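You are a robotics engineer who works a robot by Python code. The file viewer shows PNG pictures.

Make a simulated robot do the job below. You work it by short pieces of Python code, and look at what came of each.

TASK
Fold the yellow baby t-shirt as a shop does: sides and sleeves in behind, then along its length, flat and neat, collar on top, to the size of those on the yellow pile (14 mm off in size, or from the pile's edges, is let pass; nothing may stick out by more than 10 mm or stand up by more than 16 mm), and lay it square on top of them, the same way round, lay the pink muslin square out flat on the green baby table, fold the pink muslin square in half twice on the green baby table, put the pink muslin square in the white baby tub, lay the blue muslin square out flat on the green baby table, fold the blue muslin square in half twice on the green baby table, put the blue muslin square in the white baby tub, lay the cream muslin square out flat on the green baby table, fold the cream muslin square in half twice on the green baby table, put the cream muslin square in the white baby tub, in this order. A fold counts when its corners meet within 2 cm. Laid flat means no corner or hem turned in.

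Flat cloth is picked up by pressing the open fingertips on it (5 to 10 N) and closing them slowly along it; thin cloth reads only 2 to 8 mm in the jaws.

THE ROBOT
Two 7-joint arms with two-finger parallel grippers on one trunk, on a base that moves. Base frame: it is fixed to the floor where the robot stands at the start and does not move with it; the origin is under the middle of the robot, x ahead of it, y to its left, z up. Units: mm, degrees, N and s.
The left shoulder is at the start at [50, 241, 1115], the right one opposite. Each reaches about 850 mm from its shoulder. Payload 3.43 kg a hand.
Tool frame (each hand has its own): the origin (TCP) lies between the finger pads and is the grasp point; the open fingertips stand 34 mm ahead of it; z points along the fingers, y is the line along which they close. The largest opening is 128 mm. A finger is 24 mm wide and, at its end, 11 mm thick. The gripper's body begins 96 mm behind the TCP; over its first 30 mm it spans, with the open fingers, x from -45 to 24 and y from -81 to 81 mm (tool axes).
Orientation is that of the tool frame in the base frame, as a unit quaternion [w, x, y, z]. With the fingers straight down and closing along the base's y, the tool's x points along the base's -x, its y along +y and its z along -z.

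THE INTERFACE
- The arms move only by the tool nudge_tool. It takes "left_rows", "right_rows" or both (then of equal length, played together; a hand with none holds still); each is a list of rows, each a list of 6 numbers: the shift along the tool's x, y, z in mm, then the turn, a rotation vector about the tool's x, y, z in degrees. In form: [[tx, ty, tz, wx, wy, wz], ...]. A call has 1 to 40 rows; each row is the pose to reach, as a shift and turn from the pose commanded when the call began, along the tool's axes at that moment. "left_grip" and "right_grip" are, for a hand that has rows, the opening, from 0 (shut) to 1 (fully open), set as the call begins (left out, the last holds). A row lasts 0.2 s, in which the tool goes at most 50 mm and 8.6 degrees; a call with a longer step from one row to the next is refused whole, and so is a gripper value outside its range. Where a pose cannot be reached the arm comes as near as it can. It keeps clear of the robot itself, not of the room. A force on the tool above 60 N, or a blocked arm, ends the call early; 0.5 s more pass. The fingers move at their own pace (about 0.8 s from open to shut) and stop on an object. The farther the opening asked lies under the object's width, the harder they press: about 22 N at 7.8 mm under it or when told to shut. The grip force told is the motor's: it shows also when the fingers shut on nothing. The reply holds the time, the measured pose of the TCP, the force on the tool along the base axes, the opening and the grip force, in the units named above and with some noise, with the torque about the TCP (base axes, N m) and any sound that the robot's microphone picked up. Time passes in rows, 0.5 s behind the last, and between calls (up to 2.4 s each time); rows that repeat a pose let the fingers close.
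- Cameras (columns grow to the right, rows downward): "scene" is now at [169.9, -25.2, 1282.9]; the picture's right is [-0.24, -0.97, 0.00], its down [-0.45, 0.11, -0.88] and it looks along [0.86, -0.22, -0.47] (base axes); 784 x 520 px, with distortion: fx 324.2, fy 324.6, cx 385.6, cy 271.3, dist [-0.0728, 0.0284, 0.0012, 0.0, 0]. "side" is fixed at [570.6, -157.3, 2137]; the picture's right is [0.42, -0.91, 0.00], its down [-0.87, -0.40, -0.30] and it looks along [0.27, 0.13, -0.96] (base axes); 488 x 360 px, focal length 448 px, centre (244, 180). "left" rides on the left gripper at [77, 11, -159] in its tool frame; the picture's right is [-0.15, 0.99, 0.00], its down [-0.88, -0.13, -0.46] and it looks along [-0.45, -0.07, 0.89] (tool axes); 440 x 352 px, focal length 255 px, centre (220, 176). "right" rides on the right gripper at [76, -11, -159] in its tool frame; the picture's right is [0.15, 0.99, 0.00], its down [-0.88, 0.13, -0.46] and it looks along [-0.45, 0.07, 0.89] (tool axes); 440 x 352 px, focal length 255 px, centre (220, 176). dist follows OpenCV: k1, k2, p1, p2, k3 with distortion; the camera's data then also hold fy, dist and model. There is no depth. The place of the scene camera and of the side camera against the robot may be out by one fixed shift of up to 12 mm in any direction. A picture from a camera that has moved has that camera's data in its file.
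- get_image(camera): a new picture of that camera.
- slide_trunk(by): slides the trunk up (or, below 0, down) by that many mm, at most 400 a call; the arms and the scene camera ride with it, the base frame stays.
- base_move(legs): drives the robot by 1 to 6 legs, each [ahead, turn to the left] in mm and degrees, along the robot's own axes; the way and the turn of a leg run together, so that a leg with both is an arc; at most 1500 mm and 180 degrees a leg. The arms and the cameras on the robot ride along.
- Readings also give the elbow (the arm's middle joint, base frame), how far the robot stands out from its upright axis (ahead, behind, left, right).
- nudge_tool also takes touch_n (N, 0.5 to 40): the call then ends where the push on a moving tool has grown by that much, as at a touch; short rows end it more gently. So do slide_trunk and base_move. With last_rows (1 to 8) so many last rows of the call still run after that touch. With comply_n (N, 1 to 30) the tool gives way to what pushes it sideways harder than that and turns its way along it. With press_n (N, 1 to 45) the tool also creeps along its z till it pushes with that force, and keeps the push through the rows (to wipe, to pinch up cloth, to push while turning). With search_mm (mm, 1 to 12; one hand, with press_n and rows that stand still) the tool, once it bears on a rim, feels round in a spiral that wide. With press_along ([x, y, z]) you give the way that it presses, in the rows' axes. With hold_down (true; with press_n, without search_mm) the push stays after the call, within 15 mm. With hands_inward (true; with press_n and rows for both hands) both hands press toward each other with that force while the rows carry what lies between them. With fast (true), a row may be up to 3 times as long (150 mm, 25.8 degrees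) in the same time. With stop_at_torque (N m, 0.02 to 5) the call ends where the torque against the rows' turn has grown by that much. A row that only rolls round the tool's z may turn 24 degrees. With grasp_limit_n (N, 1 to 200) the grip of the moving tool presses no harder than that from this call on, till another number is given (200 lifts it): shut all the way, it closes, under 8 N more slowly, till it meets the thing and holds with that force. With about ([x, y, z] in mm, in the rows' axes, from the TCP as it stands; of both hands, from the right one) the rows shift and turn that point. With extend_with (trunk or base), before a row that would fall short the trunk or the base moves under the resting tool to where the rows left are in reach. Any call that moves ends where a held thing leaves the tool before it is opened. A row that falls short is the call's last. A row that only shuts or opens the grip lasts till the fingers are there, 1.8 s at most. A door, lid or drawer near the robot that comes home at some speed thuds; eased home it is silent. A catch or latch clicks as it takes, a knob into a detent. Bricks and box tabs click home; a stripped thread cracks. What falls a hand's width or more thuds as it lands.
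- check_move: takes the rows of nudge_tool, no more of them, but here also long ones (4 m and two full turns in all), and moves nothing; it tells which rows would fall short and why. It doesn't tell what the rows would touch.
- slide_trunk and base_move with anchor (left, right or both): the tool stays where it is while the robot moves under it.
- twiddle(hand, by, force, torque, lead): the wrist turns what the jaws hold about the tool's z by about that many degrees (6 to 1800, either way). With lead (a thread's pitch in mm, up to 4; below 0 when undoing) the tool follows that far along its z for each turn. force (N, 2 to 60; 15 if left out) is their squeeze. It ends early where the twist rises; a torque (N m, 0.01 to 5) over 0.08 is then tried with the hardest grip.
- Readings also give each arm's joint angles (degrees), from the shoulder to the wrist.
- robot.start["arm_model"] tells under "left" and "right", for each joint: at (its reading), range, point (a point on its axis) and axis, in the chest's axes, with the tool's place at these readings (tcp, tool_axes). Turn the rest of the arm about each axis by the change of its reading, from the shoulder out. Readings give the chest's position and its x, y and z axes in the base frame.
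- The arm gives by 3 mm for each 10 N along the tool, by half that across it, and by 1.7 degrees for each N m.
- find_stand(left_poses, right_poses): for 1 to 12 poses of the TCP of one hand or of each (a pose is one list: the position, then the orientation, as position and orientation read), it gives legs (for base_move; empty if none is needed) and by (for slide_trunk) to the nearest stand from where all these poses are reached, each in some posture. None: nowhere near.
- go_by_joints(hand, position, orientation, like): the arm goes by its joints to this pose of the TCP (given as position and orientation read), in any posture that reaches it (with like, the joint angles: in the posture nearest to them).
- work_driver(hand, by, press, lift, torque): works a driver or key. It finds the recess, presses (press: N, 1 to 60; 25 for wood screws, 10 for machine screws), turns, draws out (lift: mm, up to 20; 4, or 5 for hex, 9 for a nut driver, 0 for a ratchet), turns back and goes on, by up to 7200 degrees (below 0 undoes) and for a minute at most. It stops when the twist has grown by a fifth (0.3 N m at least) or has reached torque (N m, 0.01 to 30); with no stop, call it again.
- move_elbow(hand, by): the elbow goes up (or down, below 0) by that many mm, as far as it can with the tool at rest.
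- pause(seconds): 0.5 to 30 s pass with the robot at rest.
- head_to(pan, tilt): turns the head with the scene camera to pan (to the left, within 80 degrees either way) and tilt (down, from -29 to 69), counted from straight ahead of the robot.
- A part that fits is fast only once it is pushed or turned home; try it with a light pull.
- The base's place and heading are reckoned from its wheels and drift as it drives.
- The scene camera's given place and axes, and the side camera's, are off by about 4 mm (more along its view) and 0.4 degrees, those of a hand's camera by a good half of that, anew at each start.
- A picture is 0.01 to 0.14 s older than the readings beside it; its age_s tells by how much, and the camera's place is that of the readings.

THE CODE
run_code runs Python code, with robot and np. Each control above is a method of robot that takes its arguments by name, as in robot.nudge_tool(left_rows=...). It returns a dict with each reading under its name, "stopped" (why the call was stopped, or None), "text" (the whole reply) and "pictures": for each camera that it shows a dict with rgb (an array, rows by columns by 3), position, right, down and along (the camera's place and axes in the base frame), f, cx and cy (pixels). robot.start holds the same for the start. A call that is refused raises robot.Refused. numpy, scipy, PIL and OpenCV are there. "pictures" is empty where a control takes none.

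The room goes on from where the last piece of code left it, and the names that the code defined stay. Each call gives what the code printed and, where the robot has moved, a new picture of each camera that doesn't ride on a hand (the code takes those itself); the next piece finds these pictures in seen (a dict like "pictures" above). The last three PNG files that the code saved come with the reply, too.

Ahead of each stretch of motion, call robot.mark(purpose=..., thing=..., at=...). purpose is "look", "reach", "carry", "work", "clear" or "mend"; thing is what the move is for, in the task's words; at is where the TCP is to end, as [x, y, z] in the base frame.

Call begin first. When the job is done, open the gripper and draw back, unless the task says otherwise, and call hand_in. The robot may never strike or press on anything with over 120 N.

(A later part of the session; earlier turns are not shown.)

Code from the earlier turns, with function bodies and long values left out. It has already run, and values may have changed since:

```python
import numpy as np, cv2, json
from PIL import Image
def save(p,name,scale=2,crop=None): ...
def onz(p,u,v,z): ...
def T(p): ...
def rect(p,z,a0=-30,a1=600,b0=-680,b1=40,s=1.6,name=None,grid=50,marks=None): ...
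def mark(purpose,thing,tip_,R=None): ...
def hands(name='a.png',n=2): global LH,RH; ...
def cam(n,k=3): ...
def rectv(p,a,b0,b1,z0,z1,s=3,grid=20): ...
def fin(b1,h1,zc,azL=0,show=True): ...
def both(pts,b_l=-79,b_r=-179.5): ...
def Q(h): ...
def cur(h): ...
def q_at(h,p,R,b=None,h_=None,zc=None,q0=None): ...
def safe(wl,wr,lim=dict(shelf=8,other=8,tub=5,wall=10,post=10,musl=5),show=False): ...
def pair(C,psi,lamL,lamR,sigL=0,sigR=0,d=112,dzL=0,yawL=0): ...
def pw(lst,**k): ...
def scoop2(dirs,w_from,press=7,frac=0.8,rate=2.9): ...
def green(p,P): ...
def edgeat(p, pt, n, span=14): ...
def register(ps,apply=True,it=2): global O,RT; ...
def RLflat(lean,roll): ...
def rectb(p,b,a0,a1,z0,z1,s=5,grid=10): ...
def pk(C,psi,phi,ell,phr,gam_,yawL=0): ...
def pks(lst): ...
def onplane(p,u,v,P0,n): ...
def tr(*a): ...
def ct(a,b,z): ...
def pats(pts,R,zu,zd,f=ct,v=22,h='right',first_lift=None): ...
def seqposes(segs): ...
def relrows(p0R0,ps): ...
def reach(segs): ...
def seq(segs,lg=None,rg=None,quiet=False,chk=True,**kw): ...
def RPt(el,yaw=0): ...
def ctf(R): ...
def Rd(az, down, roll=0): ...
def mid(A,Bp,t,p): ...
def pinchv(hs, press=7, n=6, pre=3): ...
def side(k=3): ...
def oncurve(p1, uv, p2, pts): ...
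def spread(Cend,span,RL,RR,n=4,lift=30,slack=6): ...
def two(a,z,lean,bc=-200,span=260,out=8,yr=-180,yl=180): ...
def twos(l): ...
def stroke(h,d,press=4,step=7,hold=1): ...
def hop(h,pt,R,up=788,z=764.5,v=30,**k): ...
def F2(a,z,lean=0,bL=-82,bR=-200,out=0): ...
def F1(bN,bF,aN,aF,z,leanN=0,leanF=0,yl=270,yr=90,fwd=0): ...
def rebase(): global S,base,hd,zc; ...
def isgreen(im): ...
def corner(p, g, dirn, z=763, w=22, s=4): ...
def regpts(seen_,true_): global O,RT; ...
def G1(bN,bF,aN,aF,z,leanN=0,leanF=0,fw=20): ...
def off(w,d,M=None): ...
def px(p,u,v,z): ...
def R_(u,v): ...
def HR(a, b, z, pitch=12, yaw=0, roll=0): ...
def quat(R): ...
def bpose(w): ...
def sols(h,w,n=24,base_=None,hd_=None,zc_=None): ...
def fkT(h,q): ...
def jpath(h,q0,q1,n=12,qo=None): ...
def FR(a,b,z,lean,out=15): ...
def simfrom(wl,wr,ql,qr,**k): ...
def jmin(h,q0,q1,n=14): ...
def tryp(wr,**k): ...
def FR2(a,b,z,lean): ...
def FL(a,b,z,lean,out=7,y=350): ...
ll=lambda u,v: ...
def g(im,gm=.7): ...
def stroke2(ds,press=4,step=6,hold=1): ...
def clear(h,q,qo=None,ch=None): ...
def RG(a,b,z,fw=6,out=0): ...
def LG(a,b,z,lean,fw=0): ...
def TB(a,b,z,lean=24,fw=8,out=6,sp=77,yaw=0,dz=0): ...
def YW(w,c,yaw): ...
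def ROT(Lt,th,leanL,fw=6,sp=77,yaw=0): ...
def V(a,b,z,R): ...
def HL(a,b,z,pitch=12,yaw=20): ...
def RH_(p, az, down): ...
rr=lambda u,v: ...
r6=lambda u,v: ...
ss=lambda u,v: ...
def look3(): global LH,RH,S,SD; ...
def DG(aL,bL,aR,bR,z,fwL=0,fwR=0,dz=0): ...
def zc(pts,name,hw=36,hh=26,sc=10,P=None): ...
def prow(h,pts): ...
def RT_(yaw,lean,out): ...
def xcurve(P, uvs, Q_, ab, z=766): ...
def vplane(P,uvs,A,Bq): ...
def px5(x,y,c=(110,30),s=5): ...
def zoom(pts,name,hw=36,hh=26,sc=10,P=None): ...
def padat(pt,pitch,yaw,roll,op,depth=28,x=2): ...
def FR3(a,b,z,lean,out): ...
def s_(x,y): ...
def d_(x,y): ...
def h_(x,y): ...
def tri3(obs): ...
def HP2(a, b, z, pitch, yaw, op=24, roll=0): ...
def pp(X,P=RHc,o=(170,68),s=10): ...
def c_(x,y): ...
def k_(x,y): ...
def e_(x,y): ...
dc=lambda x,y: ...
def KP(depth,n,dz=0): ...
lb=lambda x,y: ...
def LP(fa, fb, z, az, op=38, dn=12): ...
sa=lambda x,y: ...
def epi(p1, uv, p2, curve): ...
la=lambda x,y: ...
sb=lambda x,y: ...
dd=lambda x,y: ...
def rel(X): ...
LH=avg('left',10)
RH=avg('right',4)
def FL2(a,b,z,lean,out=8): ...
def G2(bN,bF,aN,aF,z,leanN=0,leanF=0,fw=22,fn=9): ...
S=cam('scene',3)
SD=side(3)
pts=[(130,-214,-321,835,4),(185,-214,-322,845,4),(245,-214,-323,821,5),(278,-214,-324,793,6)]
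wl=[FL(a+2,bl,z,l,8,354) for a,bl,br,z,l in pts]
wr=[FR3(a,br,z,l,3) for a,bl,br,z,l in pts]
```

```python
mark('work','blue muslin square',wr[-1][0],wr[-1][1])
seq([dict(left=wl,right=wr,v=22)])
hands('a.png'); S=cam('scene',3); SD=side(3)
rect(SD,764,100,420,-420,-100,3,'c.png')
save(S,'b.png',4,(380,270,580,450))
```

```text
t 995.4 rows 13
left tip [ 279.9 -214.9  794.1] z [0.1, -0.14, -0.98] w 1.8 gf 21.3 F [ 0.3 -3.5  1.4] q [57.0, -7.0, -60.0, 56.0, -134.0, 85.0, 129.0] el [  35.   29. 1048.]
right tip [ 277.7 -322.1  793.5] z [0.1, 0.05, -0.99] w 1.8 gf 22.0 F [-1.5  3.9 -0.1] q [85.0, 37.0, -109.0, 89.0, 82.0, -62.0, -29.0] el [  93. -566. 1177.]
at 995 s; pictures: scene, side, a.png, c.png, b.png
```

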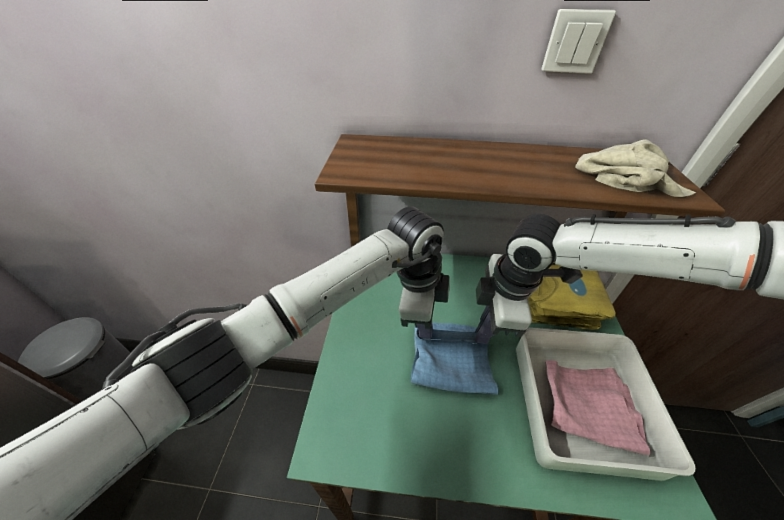

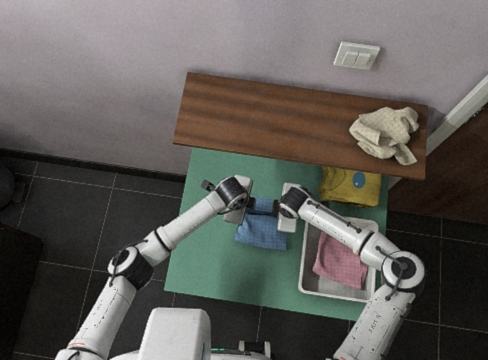

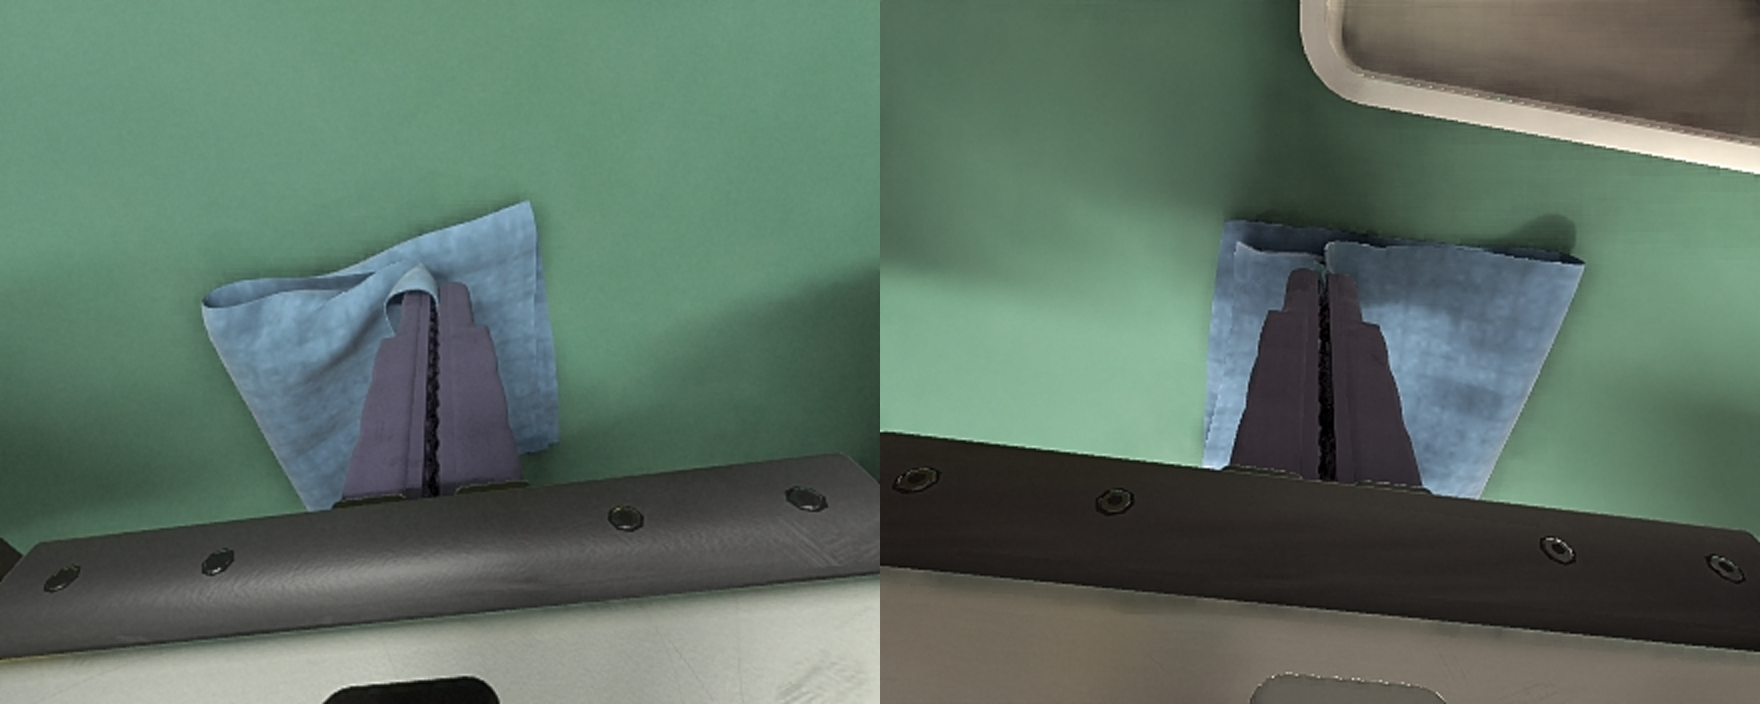

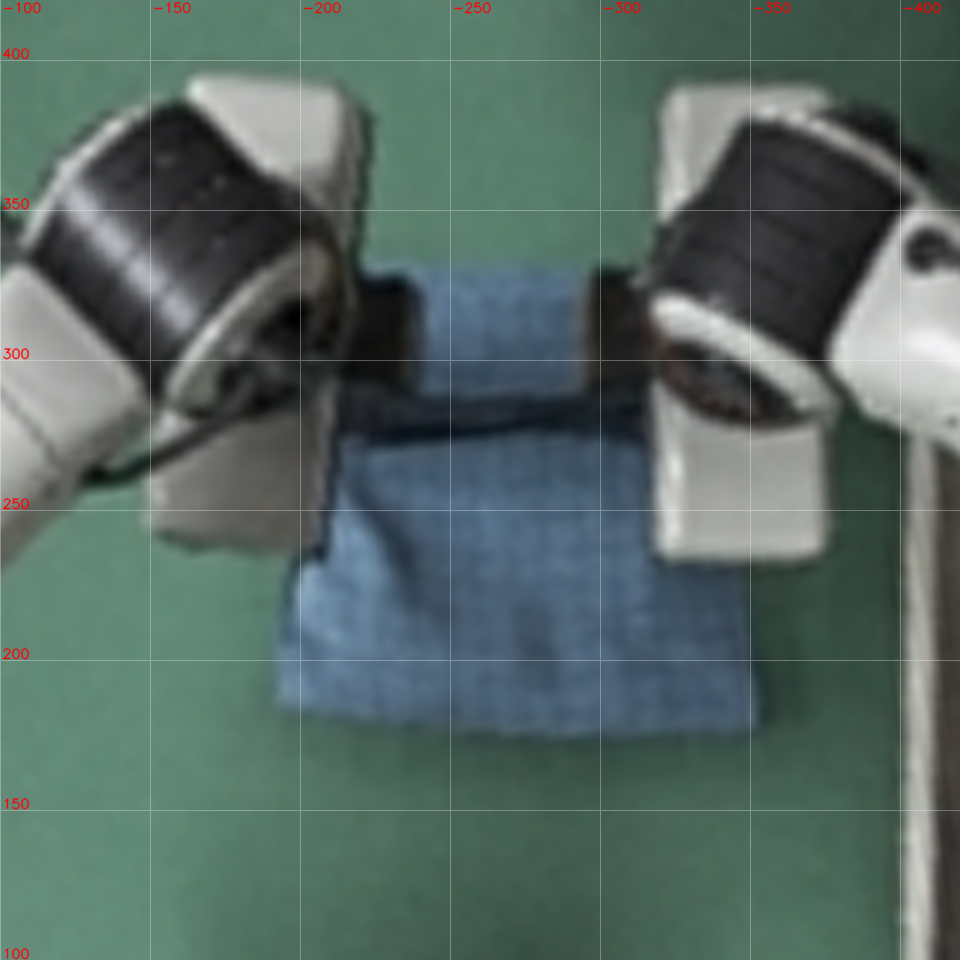

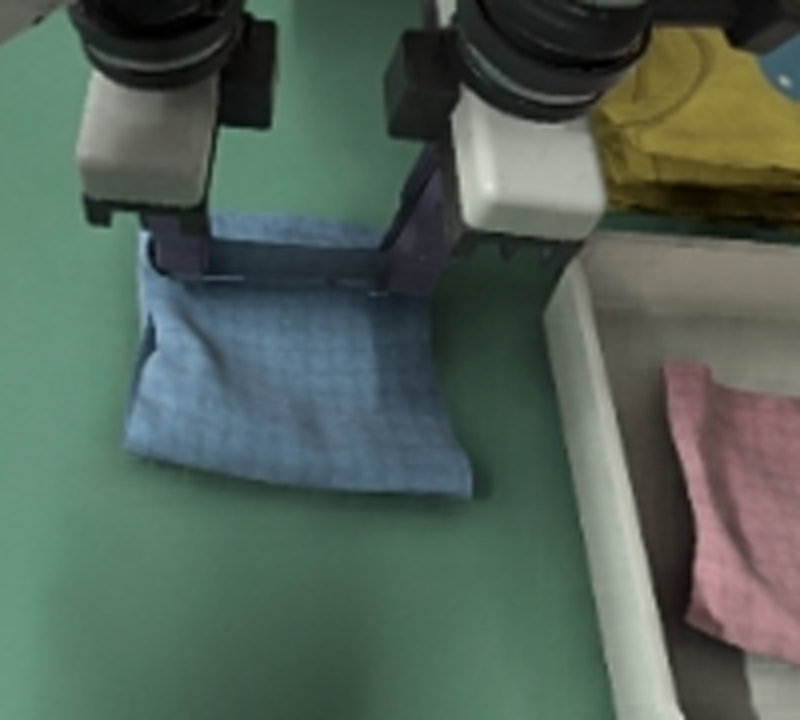

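```python
for nm,P,uv,z in (('R bottom',RH,(172.5,110.5),763),('R 2nd',RH,(179,121),768),('L corner',LH,(264,100.5),764),('L hem mid',LH,(272,160),764),('L hem right',LH,(278,222),764),('R hem',RH,(162,225),764),('R foldend',RH,(351.5,132),772),('L foldend',LH,(101,152),772)):
    print(nm,T(onz(P,*uv,z)).round(1))
o=[cv2.resize(g(p['rgb'][80:260,90:370] if i==0 else p['rgb'][80:260,130:410],0.8),None,fx=3.2,fy=3.2,interpolation=cv2.INTER_CUBIC) for i,p in enumerate((LH,RH))]
Image.fromarray(np.hstack(o)).save('a.png')
```

```text
R bottom [ 327.3 -339.2  763. ]
R 2nd [ 319.7 -332.3  768. ]
L corner [ 329.  -194.5  764. ]
L hem mid [ 327.4 -255.9  764. ]
L hem right [ 322.3 -343.3  764. ]
R hem [ 332.7 -204.1  764. ]
R foldend [ 174.4 -350.1  772. ]
L foldend [ 183.8 -193.2  772. ]
at 995 s; pictures: a.png
```

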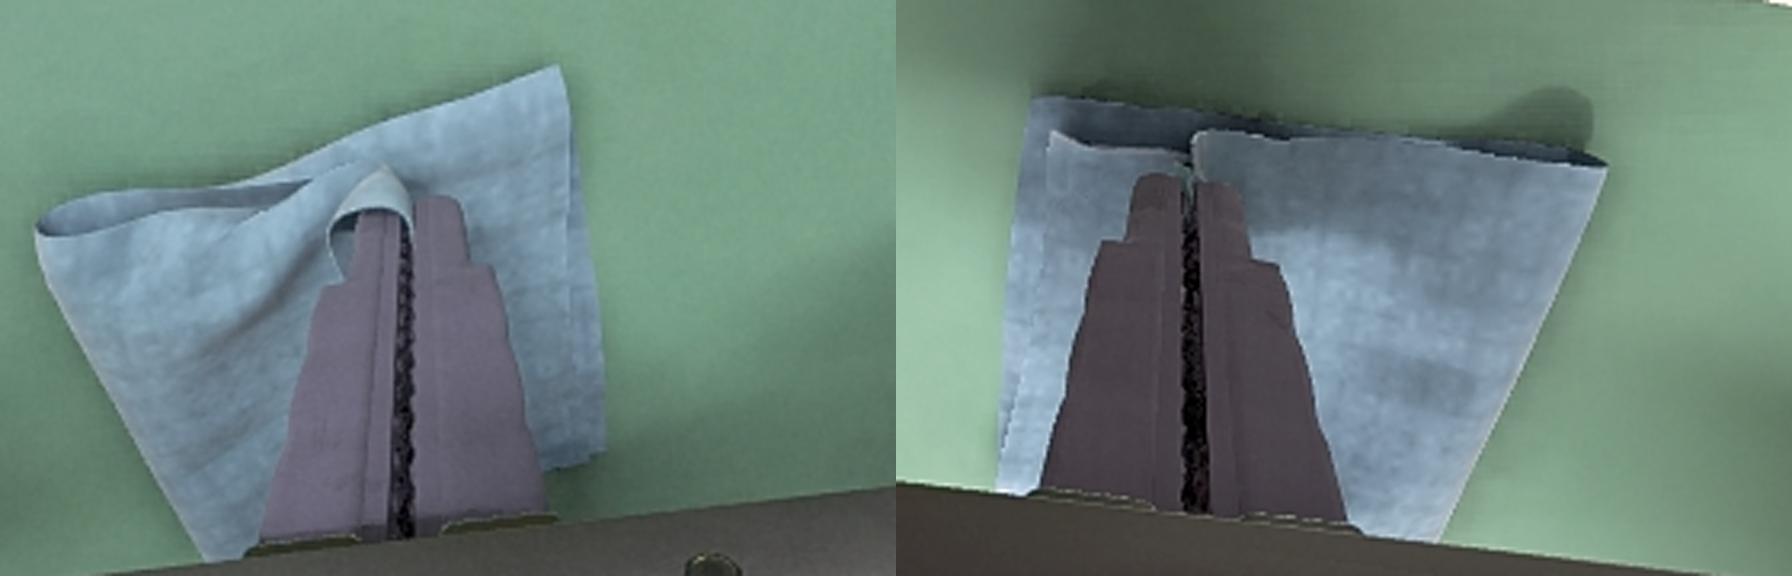

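```python
wl=[FL(292,-213.5,781,7,8,354),FL(295,-213,774,7,8,354)]; wr=[FR3(287,-323,780,7,3),FR3(290,-323,773,7,3)]
safe(wl,wr)
mark('work','blue muslin square',wr[-1][0],wr[-1][1])
seq([dict(left=wl,right=wr,v=12)])
hands('a.png'); S=cam('scene',3)
save(S,'b.png',4,(380,270,580,450))
```

```text
{'shelf': 38.0, 'musl': 81.0, 'tub': 57.0, 'table': 8.0, 'wall': 207.0, 'post': 222.0, 'pile': 97.0, 'other': 37.0}
t 996.6 rows 5
left tip [ 294.7 -214.8  774.7] z [0.12, -0.14, -0.98] w 1.8 gf 21.8 F [-1.5 -5.4  0.6] q [57.0, -9.0, -61.0, 49.0, -135.0, 80.0, 127.0] el [  34.   20. 1049.]
right tip [ 290.1 -322.5  773.3] z [0.12, 0.05, -0.99] w 1.8 gf 21.7 F [-0.3  4.2  0.8] q [82.0, 36.0, -109.0, 85.0, 80.0, -60.0, -30.0] el [  95. -558. 1165.]
at 997 s; pictures: scene, side, a.png, b.png
```

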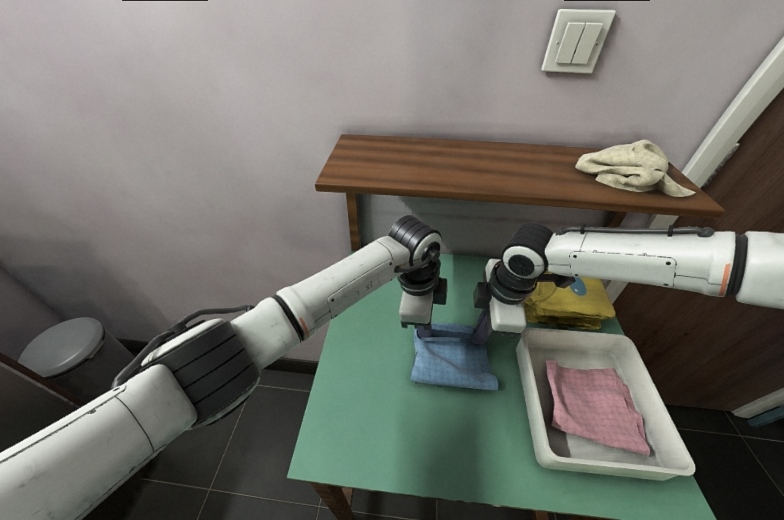

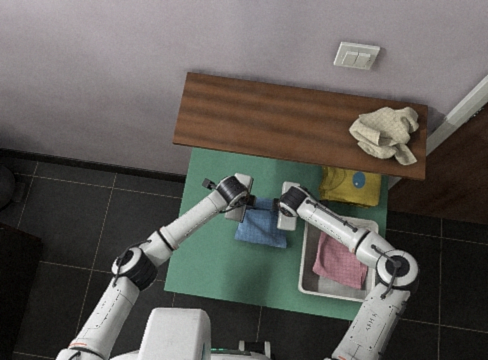

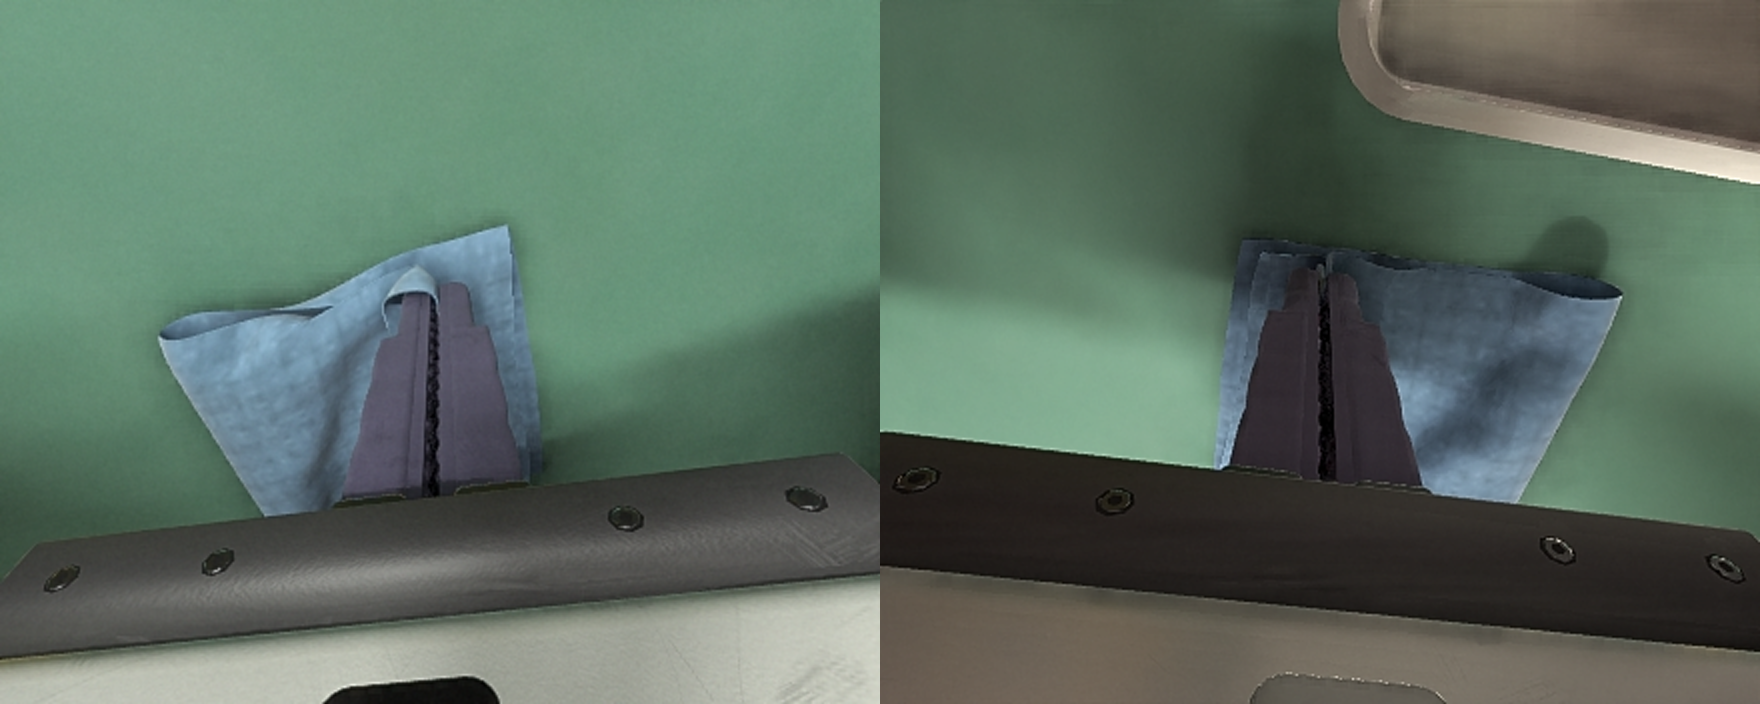

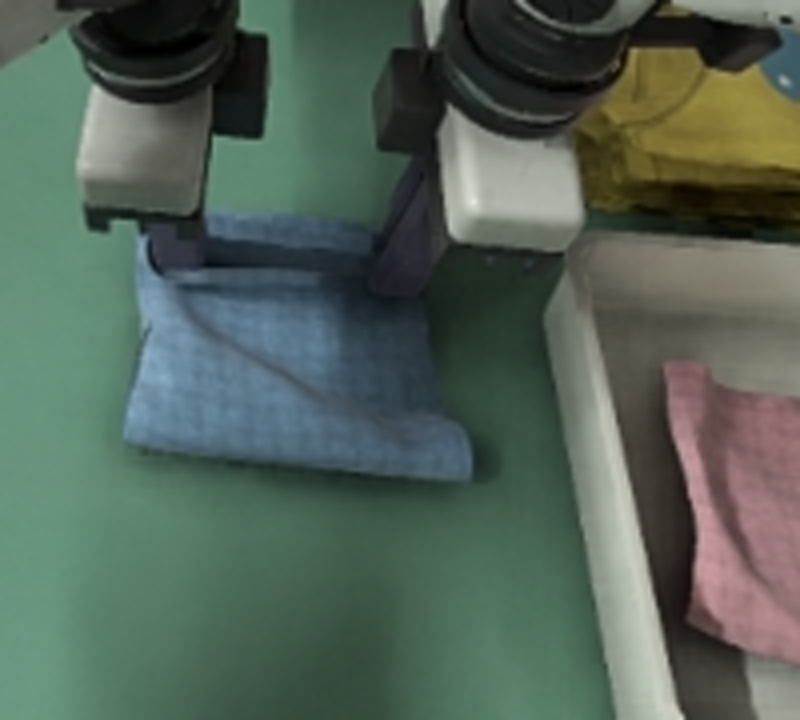

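```python
wl=[FL(300,-213,774.5,8,8,354),FL(320,-213,775,11,8,354),FL(340,-213,776,14,8,354)]; wr=[FR3(295,-323,773.5,8,3),FR3(315,-323,774,11,3),FR3(335,-323,775,14,3)]
safe(wl,wr,show=True)
print(reach([dict(left=wl,right=wr,v=9)]))
mark('work','blue muslin square',wr[-1][0],wr[-1][1])
seq([dict(left=[cur('left')],right=[cur('right')],hold=1),dict(left=wl,right=wr,v=9)],lg=20,rg=20)
hands('a.png'); S=cam('scene',3)
save(S,'b.png',4,(380,270,580,450))
```

```text
0 0.0 e 0.0 0.0 [  67   -6  -83   49 -113   71  133] [ 72  37 -94  85  72 -68 -32] [38, 80, 58, 8, 207, 222, 98, 38]
0 1.0 e 0.0 0.0 [  71   -6  -92   49 -106   67  134] [ 65  37 -84  85  66 -73 -34] [38, 81, 57, 8, 204, 220, 96, 39]
1 1.0 e 0.0 0.0 [  71   -7  -92   46 -107   64  133] [ 64  36 -82  83  63 -71 -35] [32, 75, 57, 8, 191, 209, 93, 39]
2 1.0 e 0.0 0.0 [  71   -9  -92   42 -109   62  131] [ 63  35 -80  81  60 -70 -36] [26, 70, 63, 8, 178, 199, 93, 39]
{'shelf': 26.0, 'musl': 70.0, 'tub': 57.0, 'table': 8.0, 'wall': 178.0, 'post': 199.0, 'pile': 93.0, 'other': 38.0}
(7, 'every row is in reach')
left off by 4.3
t 1000.1 rows 11
left tip [ 340.6 -208.5  775.1] z [0.24, -0.13, -0.96] w 19.8 gf 0.1 F [-0.4  0.5  3. ] q [59.0, -11.0, -62.0, 43.0, -138.0, 72.0, 125.0] el [  38.   10. 1060.]
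right tip [ 335.2 -325.8  774. ] z [0.24, 0.05, -0.97] w 19.8 gf 0.0 F [ 0.2 -0.2 -0.6] q [81.0, 34.0, -109.0, 81.0, 74.0, -56.0, -30.0] el [  97. -552. 1160.]
at 1000 s; pictures: scene, side, a.png, b.png
```

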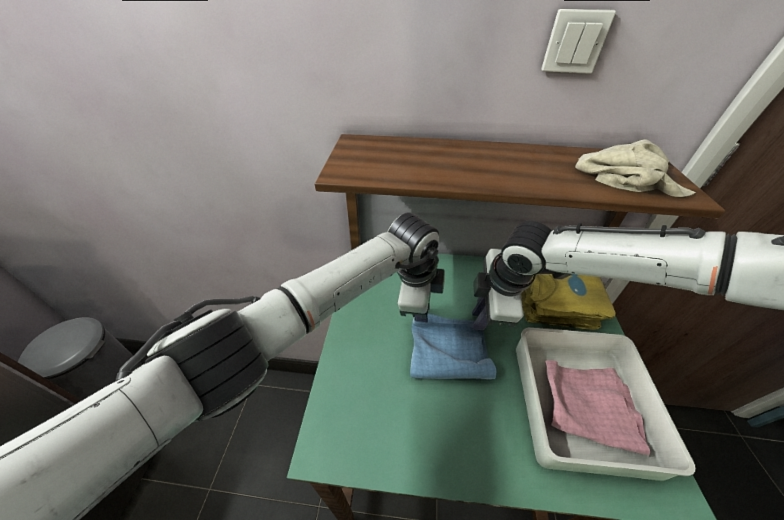

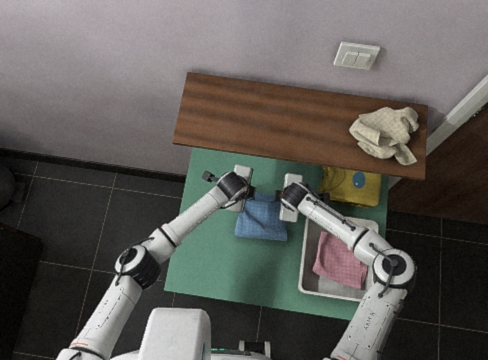

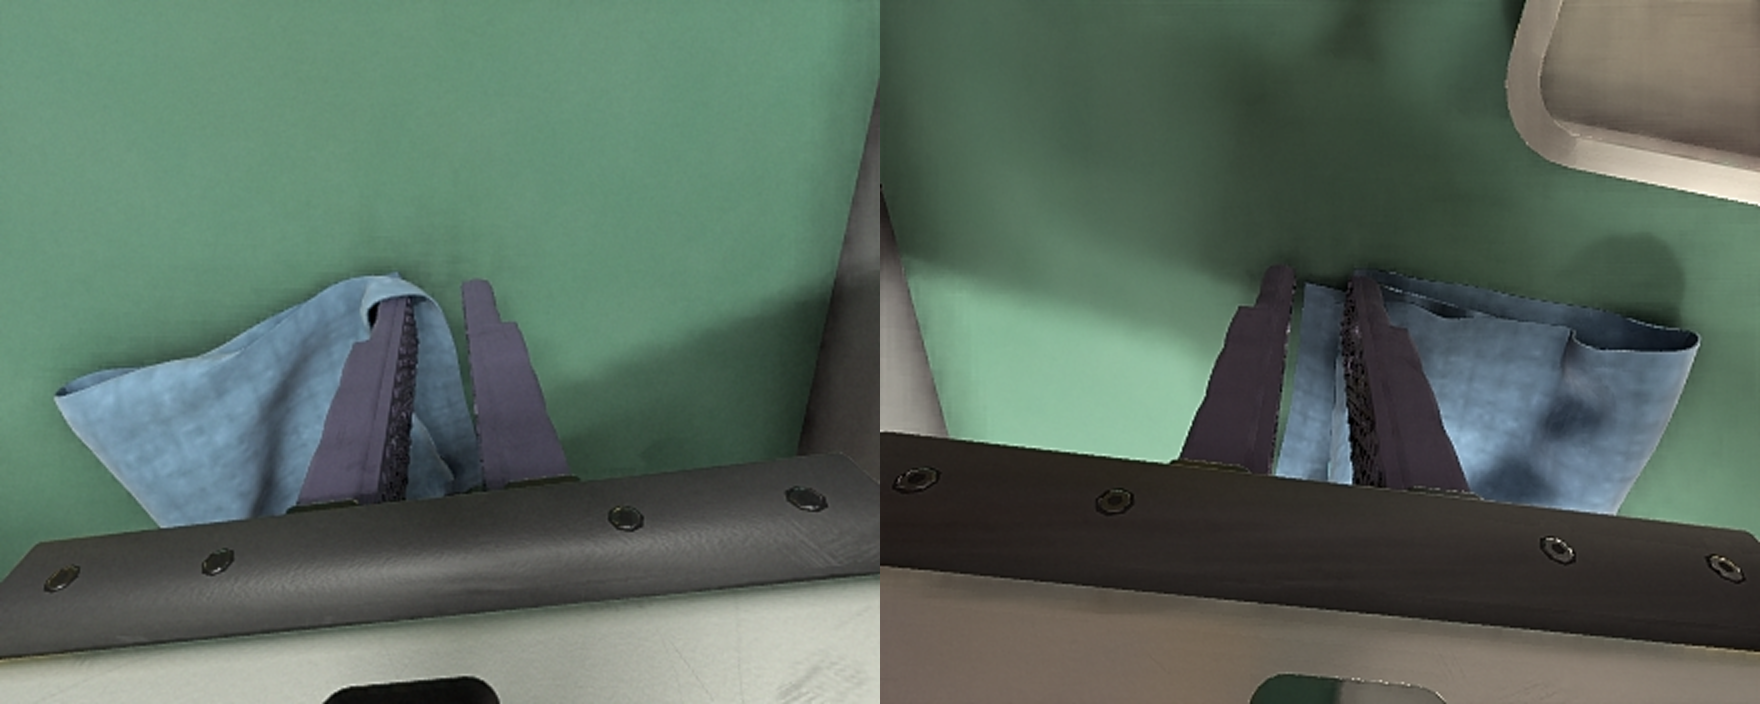

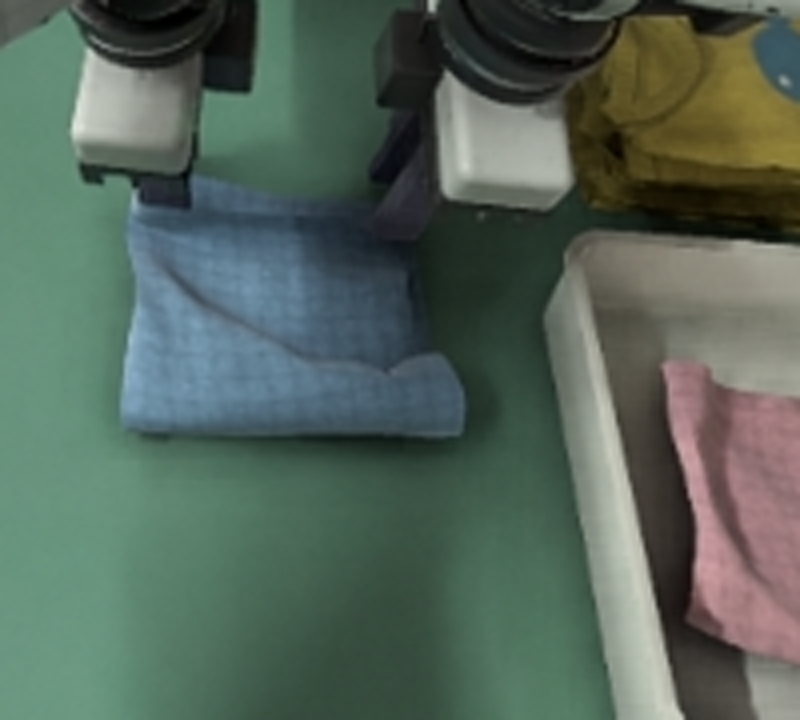

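```python
o=[cv2.resize(g(p['rgb'][110:270,100:300] if i==0 else p['rgb'][110:270,170:370],0.7),None,fx=4.4,fy=4.4,interpolation=cv2.INTER_CUBIC) for i,p in enumerate((LH,RH))]
Image.fromarray(np.hstack(o)).save('a.png')
SD=side(4); rect(SD,766,150,400,-400,-150,4,'c.png')
save(g(S['rgb'],0.7),'b.png',9,(400,300,510,390))
for nm,P,uv,z in (('R a',RH,((1305-880)/2,283/2),765),('R bottom',RH,((1365-880)/2,269/2),764),('L corner',LH,(398/2,272/2),764),('L front',LH,(462/2,370/2),772),('R foldend',RH,((1700-880)/2,340/2),775),('L foldend',LH,(56/2,397/2),772)):
    print(nm,T(onz(P,*uv,z)).round(1))
```

```text
R a [ 345.5 -328.6  765. ]
R bottom [ 321.8 -340.3  764. ]
L corner [ 330.1 -193.2  764. ]
L front [ 343.2 -244.7  772. ]
R foldend [ 200.8 -346.7  775. ]
L foldend [ 196.5 -191.1  772. ]
at 1000 s; pictures: a.png, c.png, b.png
```

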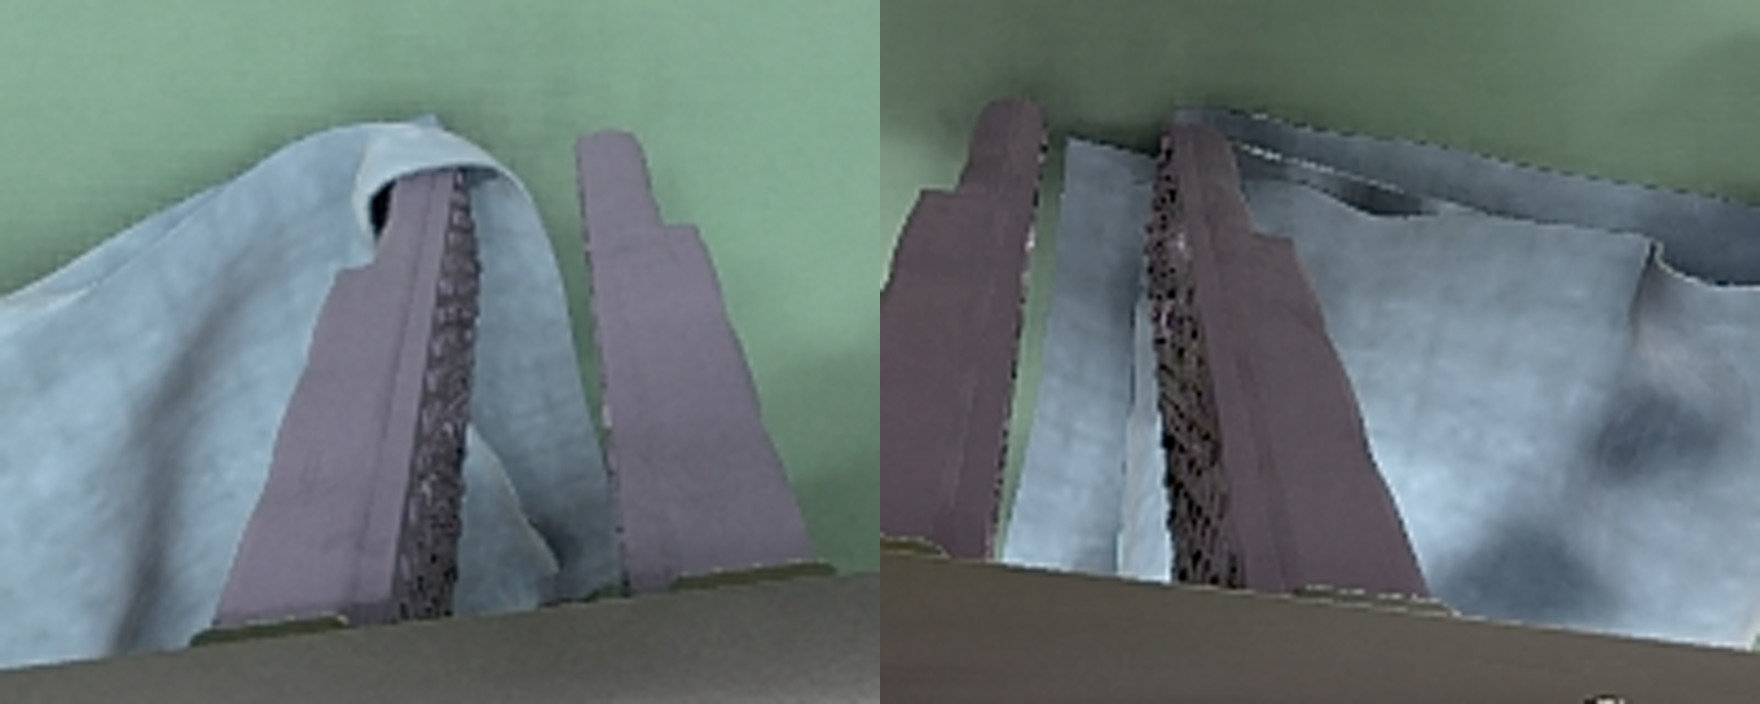

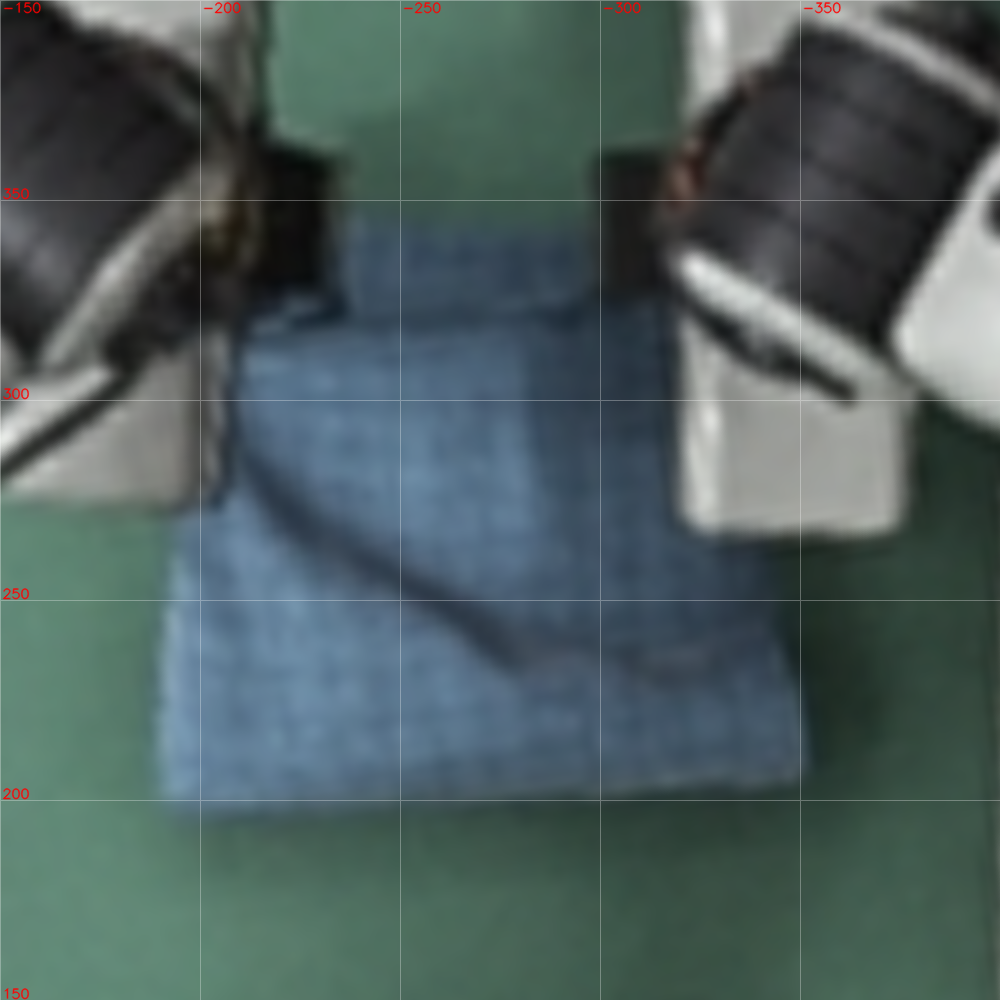

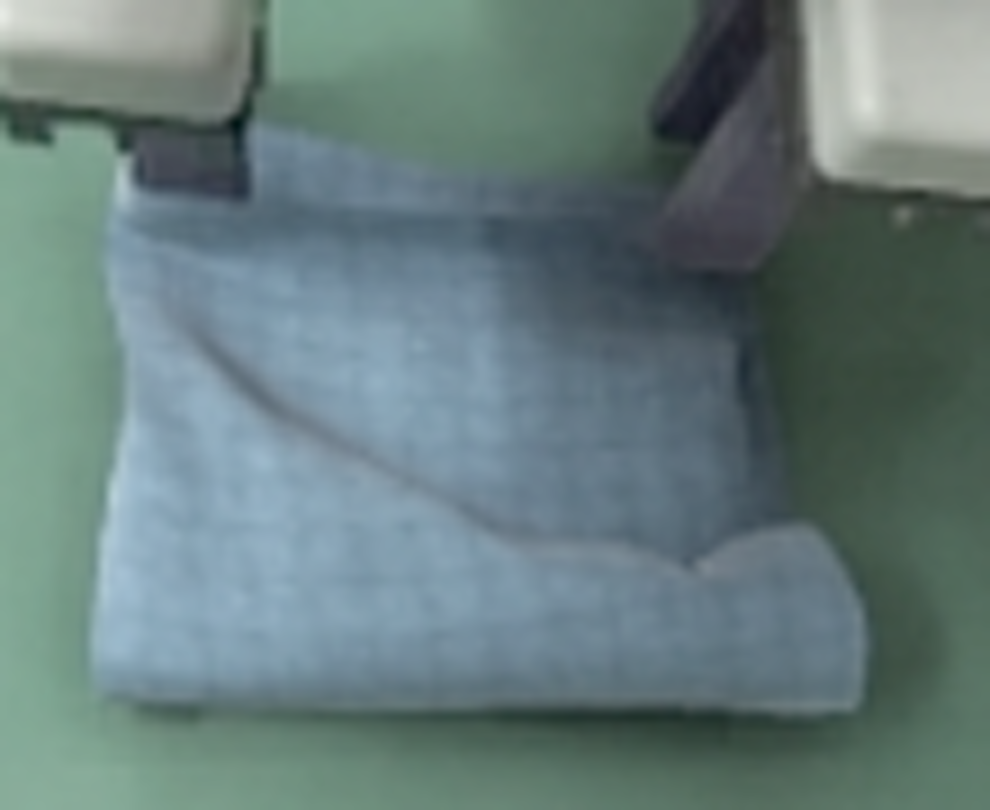

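```python
wl=[FL(333,-210,778,14,8,354),FL(326,-211,795,13,8,354),FL(300,-190,840,10,8,354)]
wr=[FR3(337,-325,782,15,3),FR3(350,-321,783,17,3),FR3(355,-319,777,17,3)]
safe(wl,wr,show=True)
mark('mend','blue muslin square',wr[-1][0],wr[-1][1])
seq([dict(left=wl,right=wr,v=14)])
hands('a.png'); S=cam('scene',3)
save(g(S['rgb'],0.7),'b.png',9,(400,300,510,390))
```

```text
0 0.0 e 0.0 0.0 [  70   -8  -89   42 -113   63  131] [ 67  36 -86  81  63 -67 -35] [26, 70, 60, 7, 178, 199, 90, 45]
0 1.0 e 0.0 0.0 [  71   -6  -92   47 -110   63  134] [ 64  36 -80  83  59 -70 -35] [32, 71, 62, 10, 185, 205, 91, 45]
1 1.0 e 0.0 0.0 [  73   -5  -91   50 -109   65  136] [ 63  35 -79  81  57 -69 -35] [29, 68, 72, 15, 179, 209, 95, 46]
2 1.0 e 0.0 0.0 [  78    2  -92   64 -103   71  140] [ 62  34 -78  79  56 -69 -37] [23, 64, 68, 9, 174, 214, 97, 59]
{'shelf': 23.0, 'musl': 64.0, 'tub': 60.0, 'table': 7.0, 'wall': 174.0, 'post': 199.0, 'pile': 90.0, 'other': 44.0}
t 1002.4 rows 9
left tip [ 300.1 -190.2  840.3] z [0.18, -0.14, -0.97] w 19.8 gf 0.0 F [-0.9 -0.5  0.6] q [60.0, -2.0, -60.0, 65.0, -134.0, 88.0, 131.0] el [  42.   58. 1059.]
right tip [ 354.9 -319.   776.7] z [0.29, 0.05, -0.96] w 19.8 gf 0.0 F [ 0.2  0.  -0.3] q [81.0, 33.0, -108.0, 79.0, 72.0, -54.0, -29.0] el [ 101. -543. 1158.]
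at 1002 s; pictures: scene, side, a.png, b.png
```

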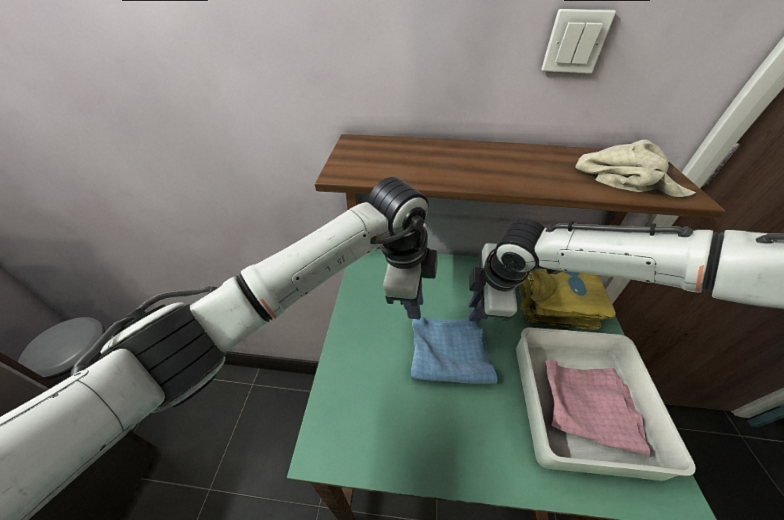

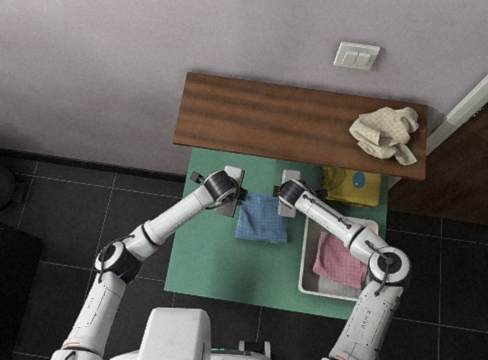

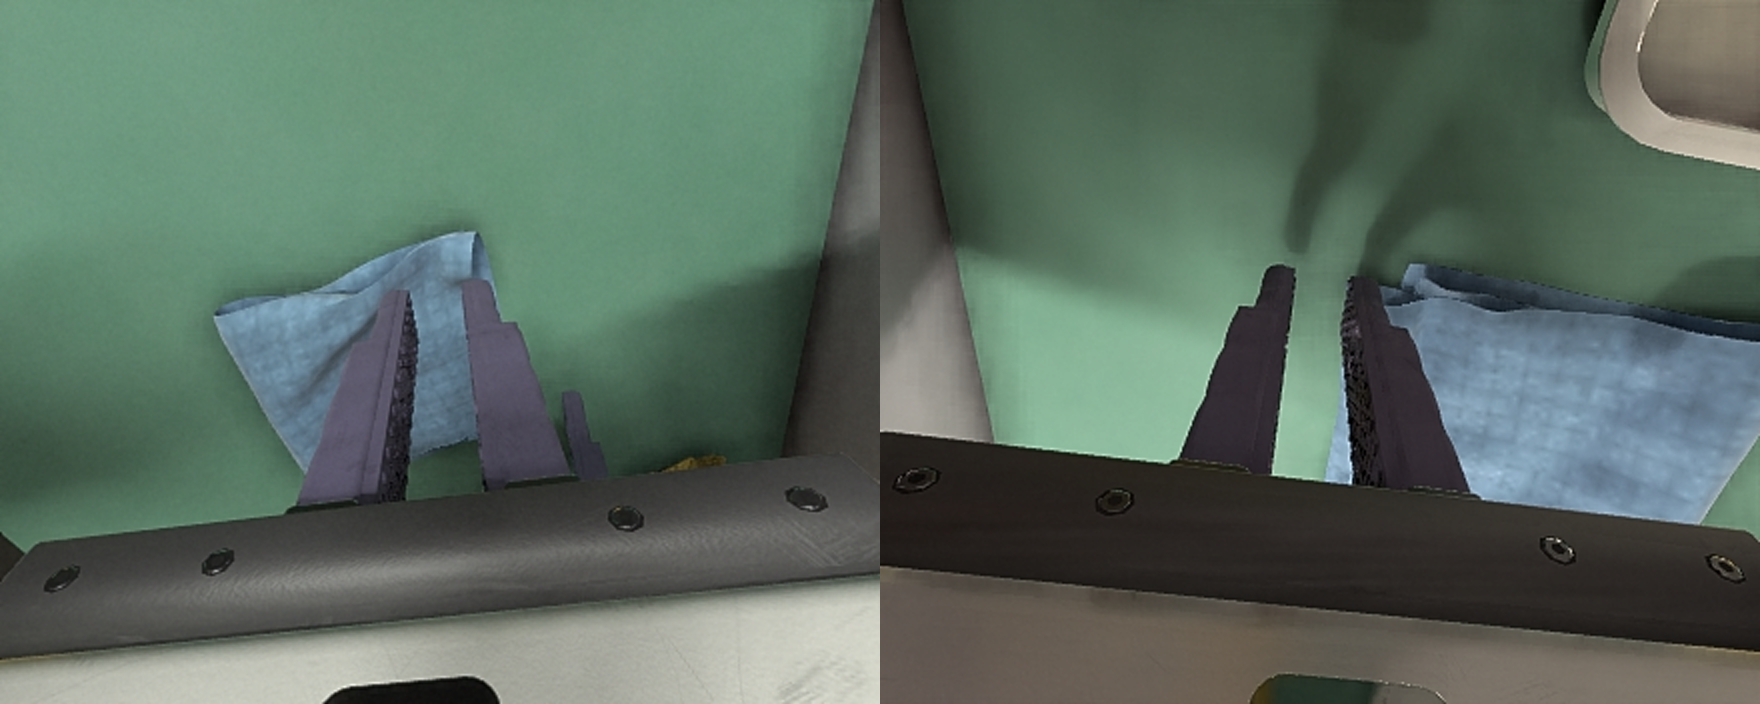

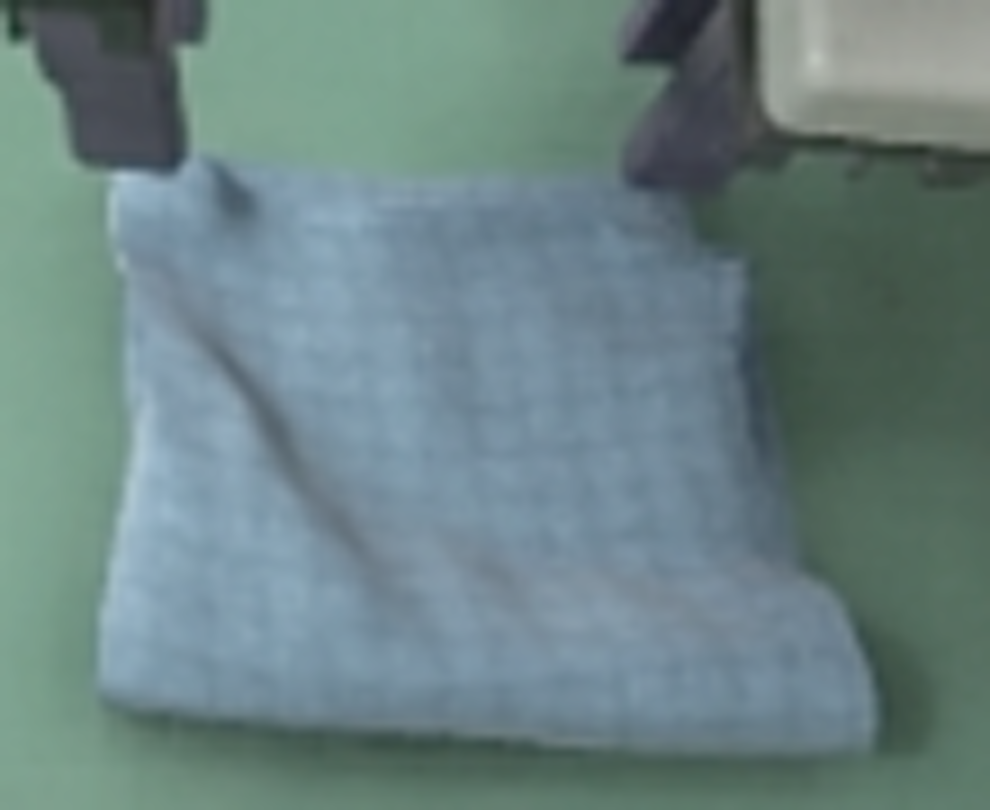

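```python
o=[cv2.resize(g(p['rgb'][100:260,95:295] if i==0 else p['rgb'][110:230,210:360],0.7),(880,704),interpolation=cv2.INTER_CUBIC) for i,p in enumerate((LH,RH))]
Image.fromarray(np.hstack(o)).save('a.png')
rect(RH,767,270,370,-370,-270,8,'b.png',grid=10)
rect(S,767,170,370,-380,-170,4,'c.png',grid=10)
```

```text
at 1002 s; pictures: a.png, b.png, c.png
```

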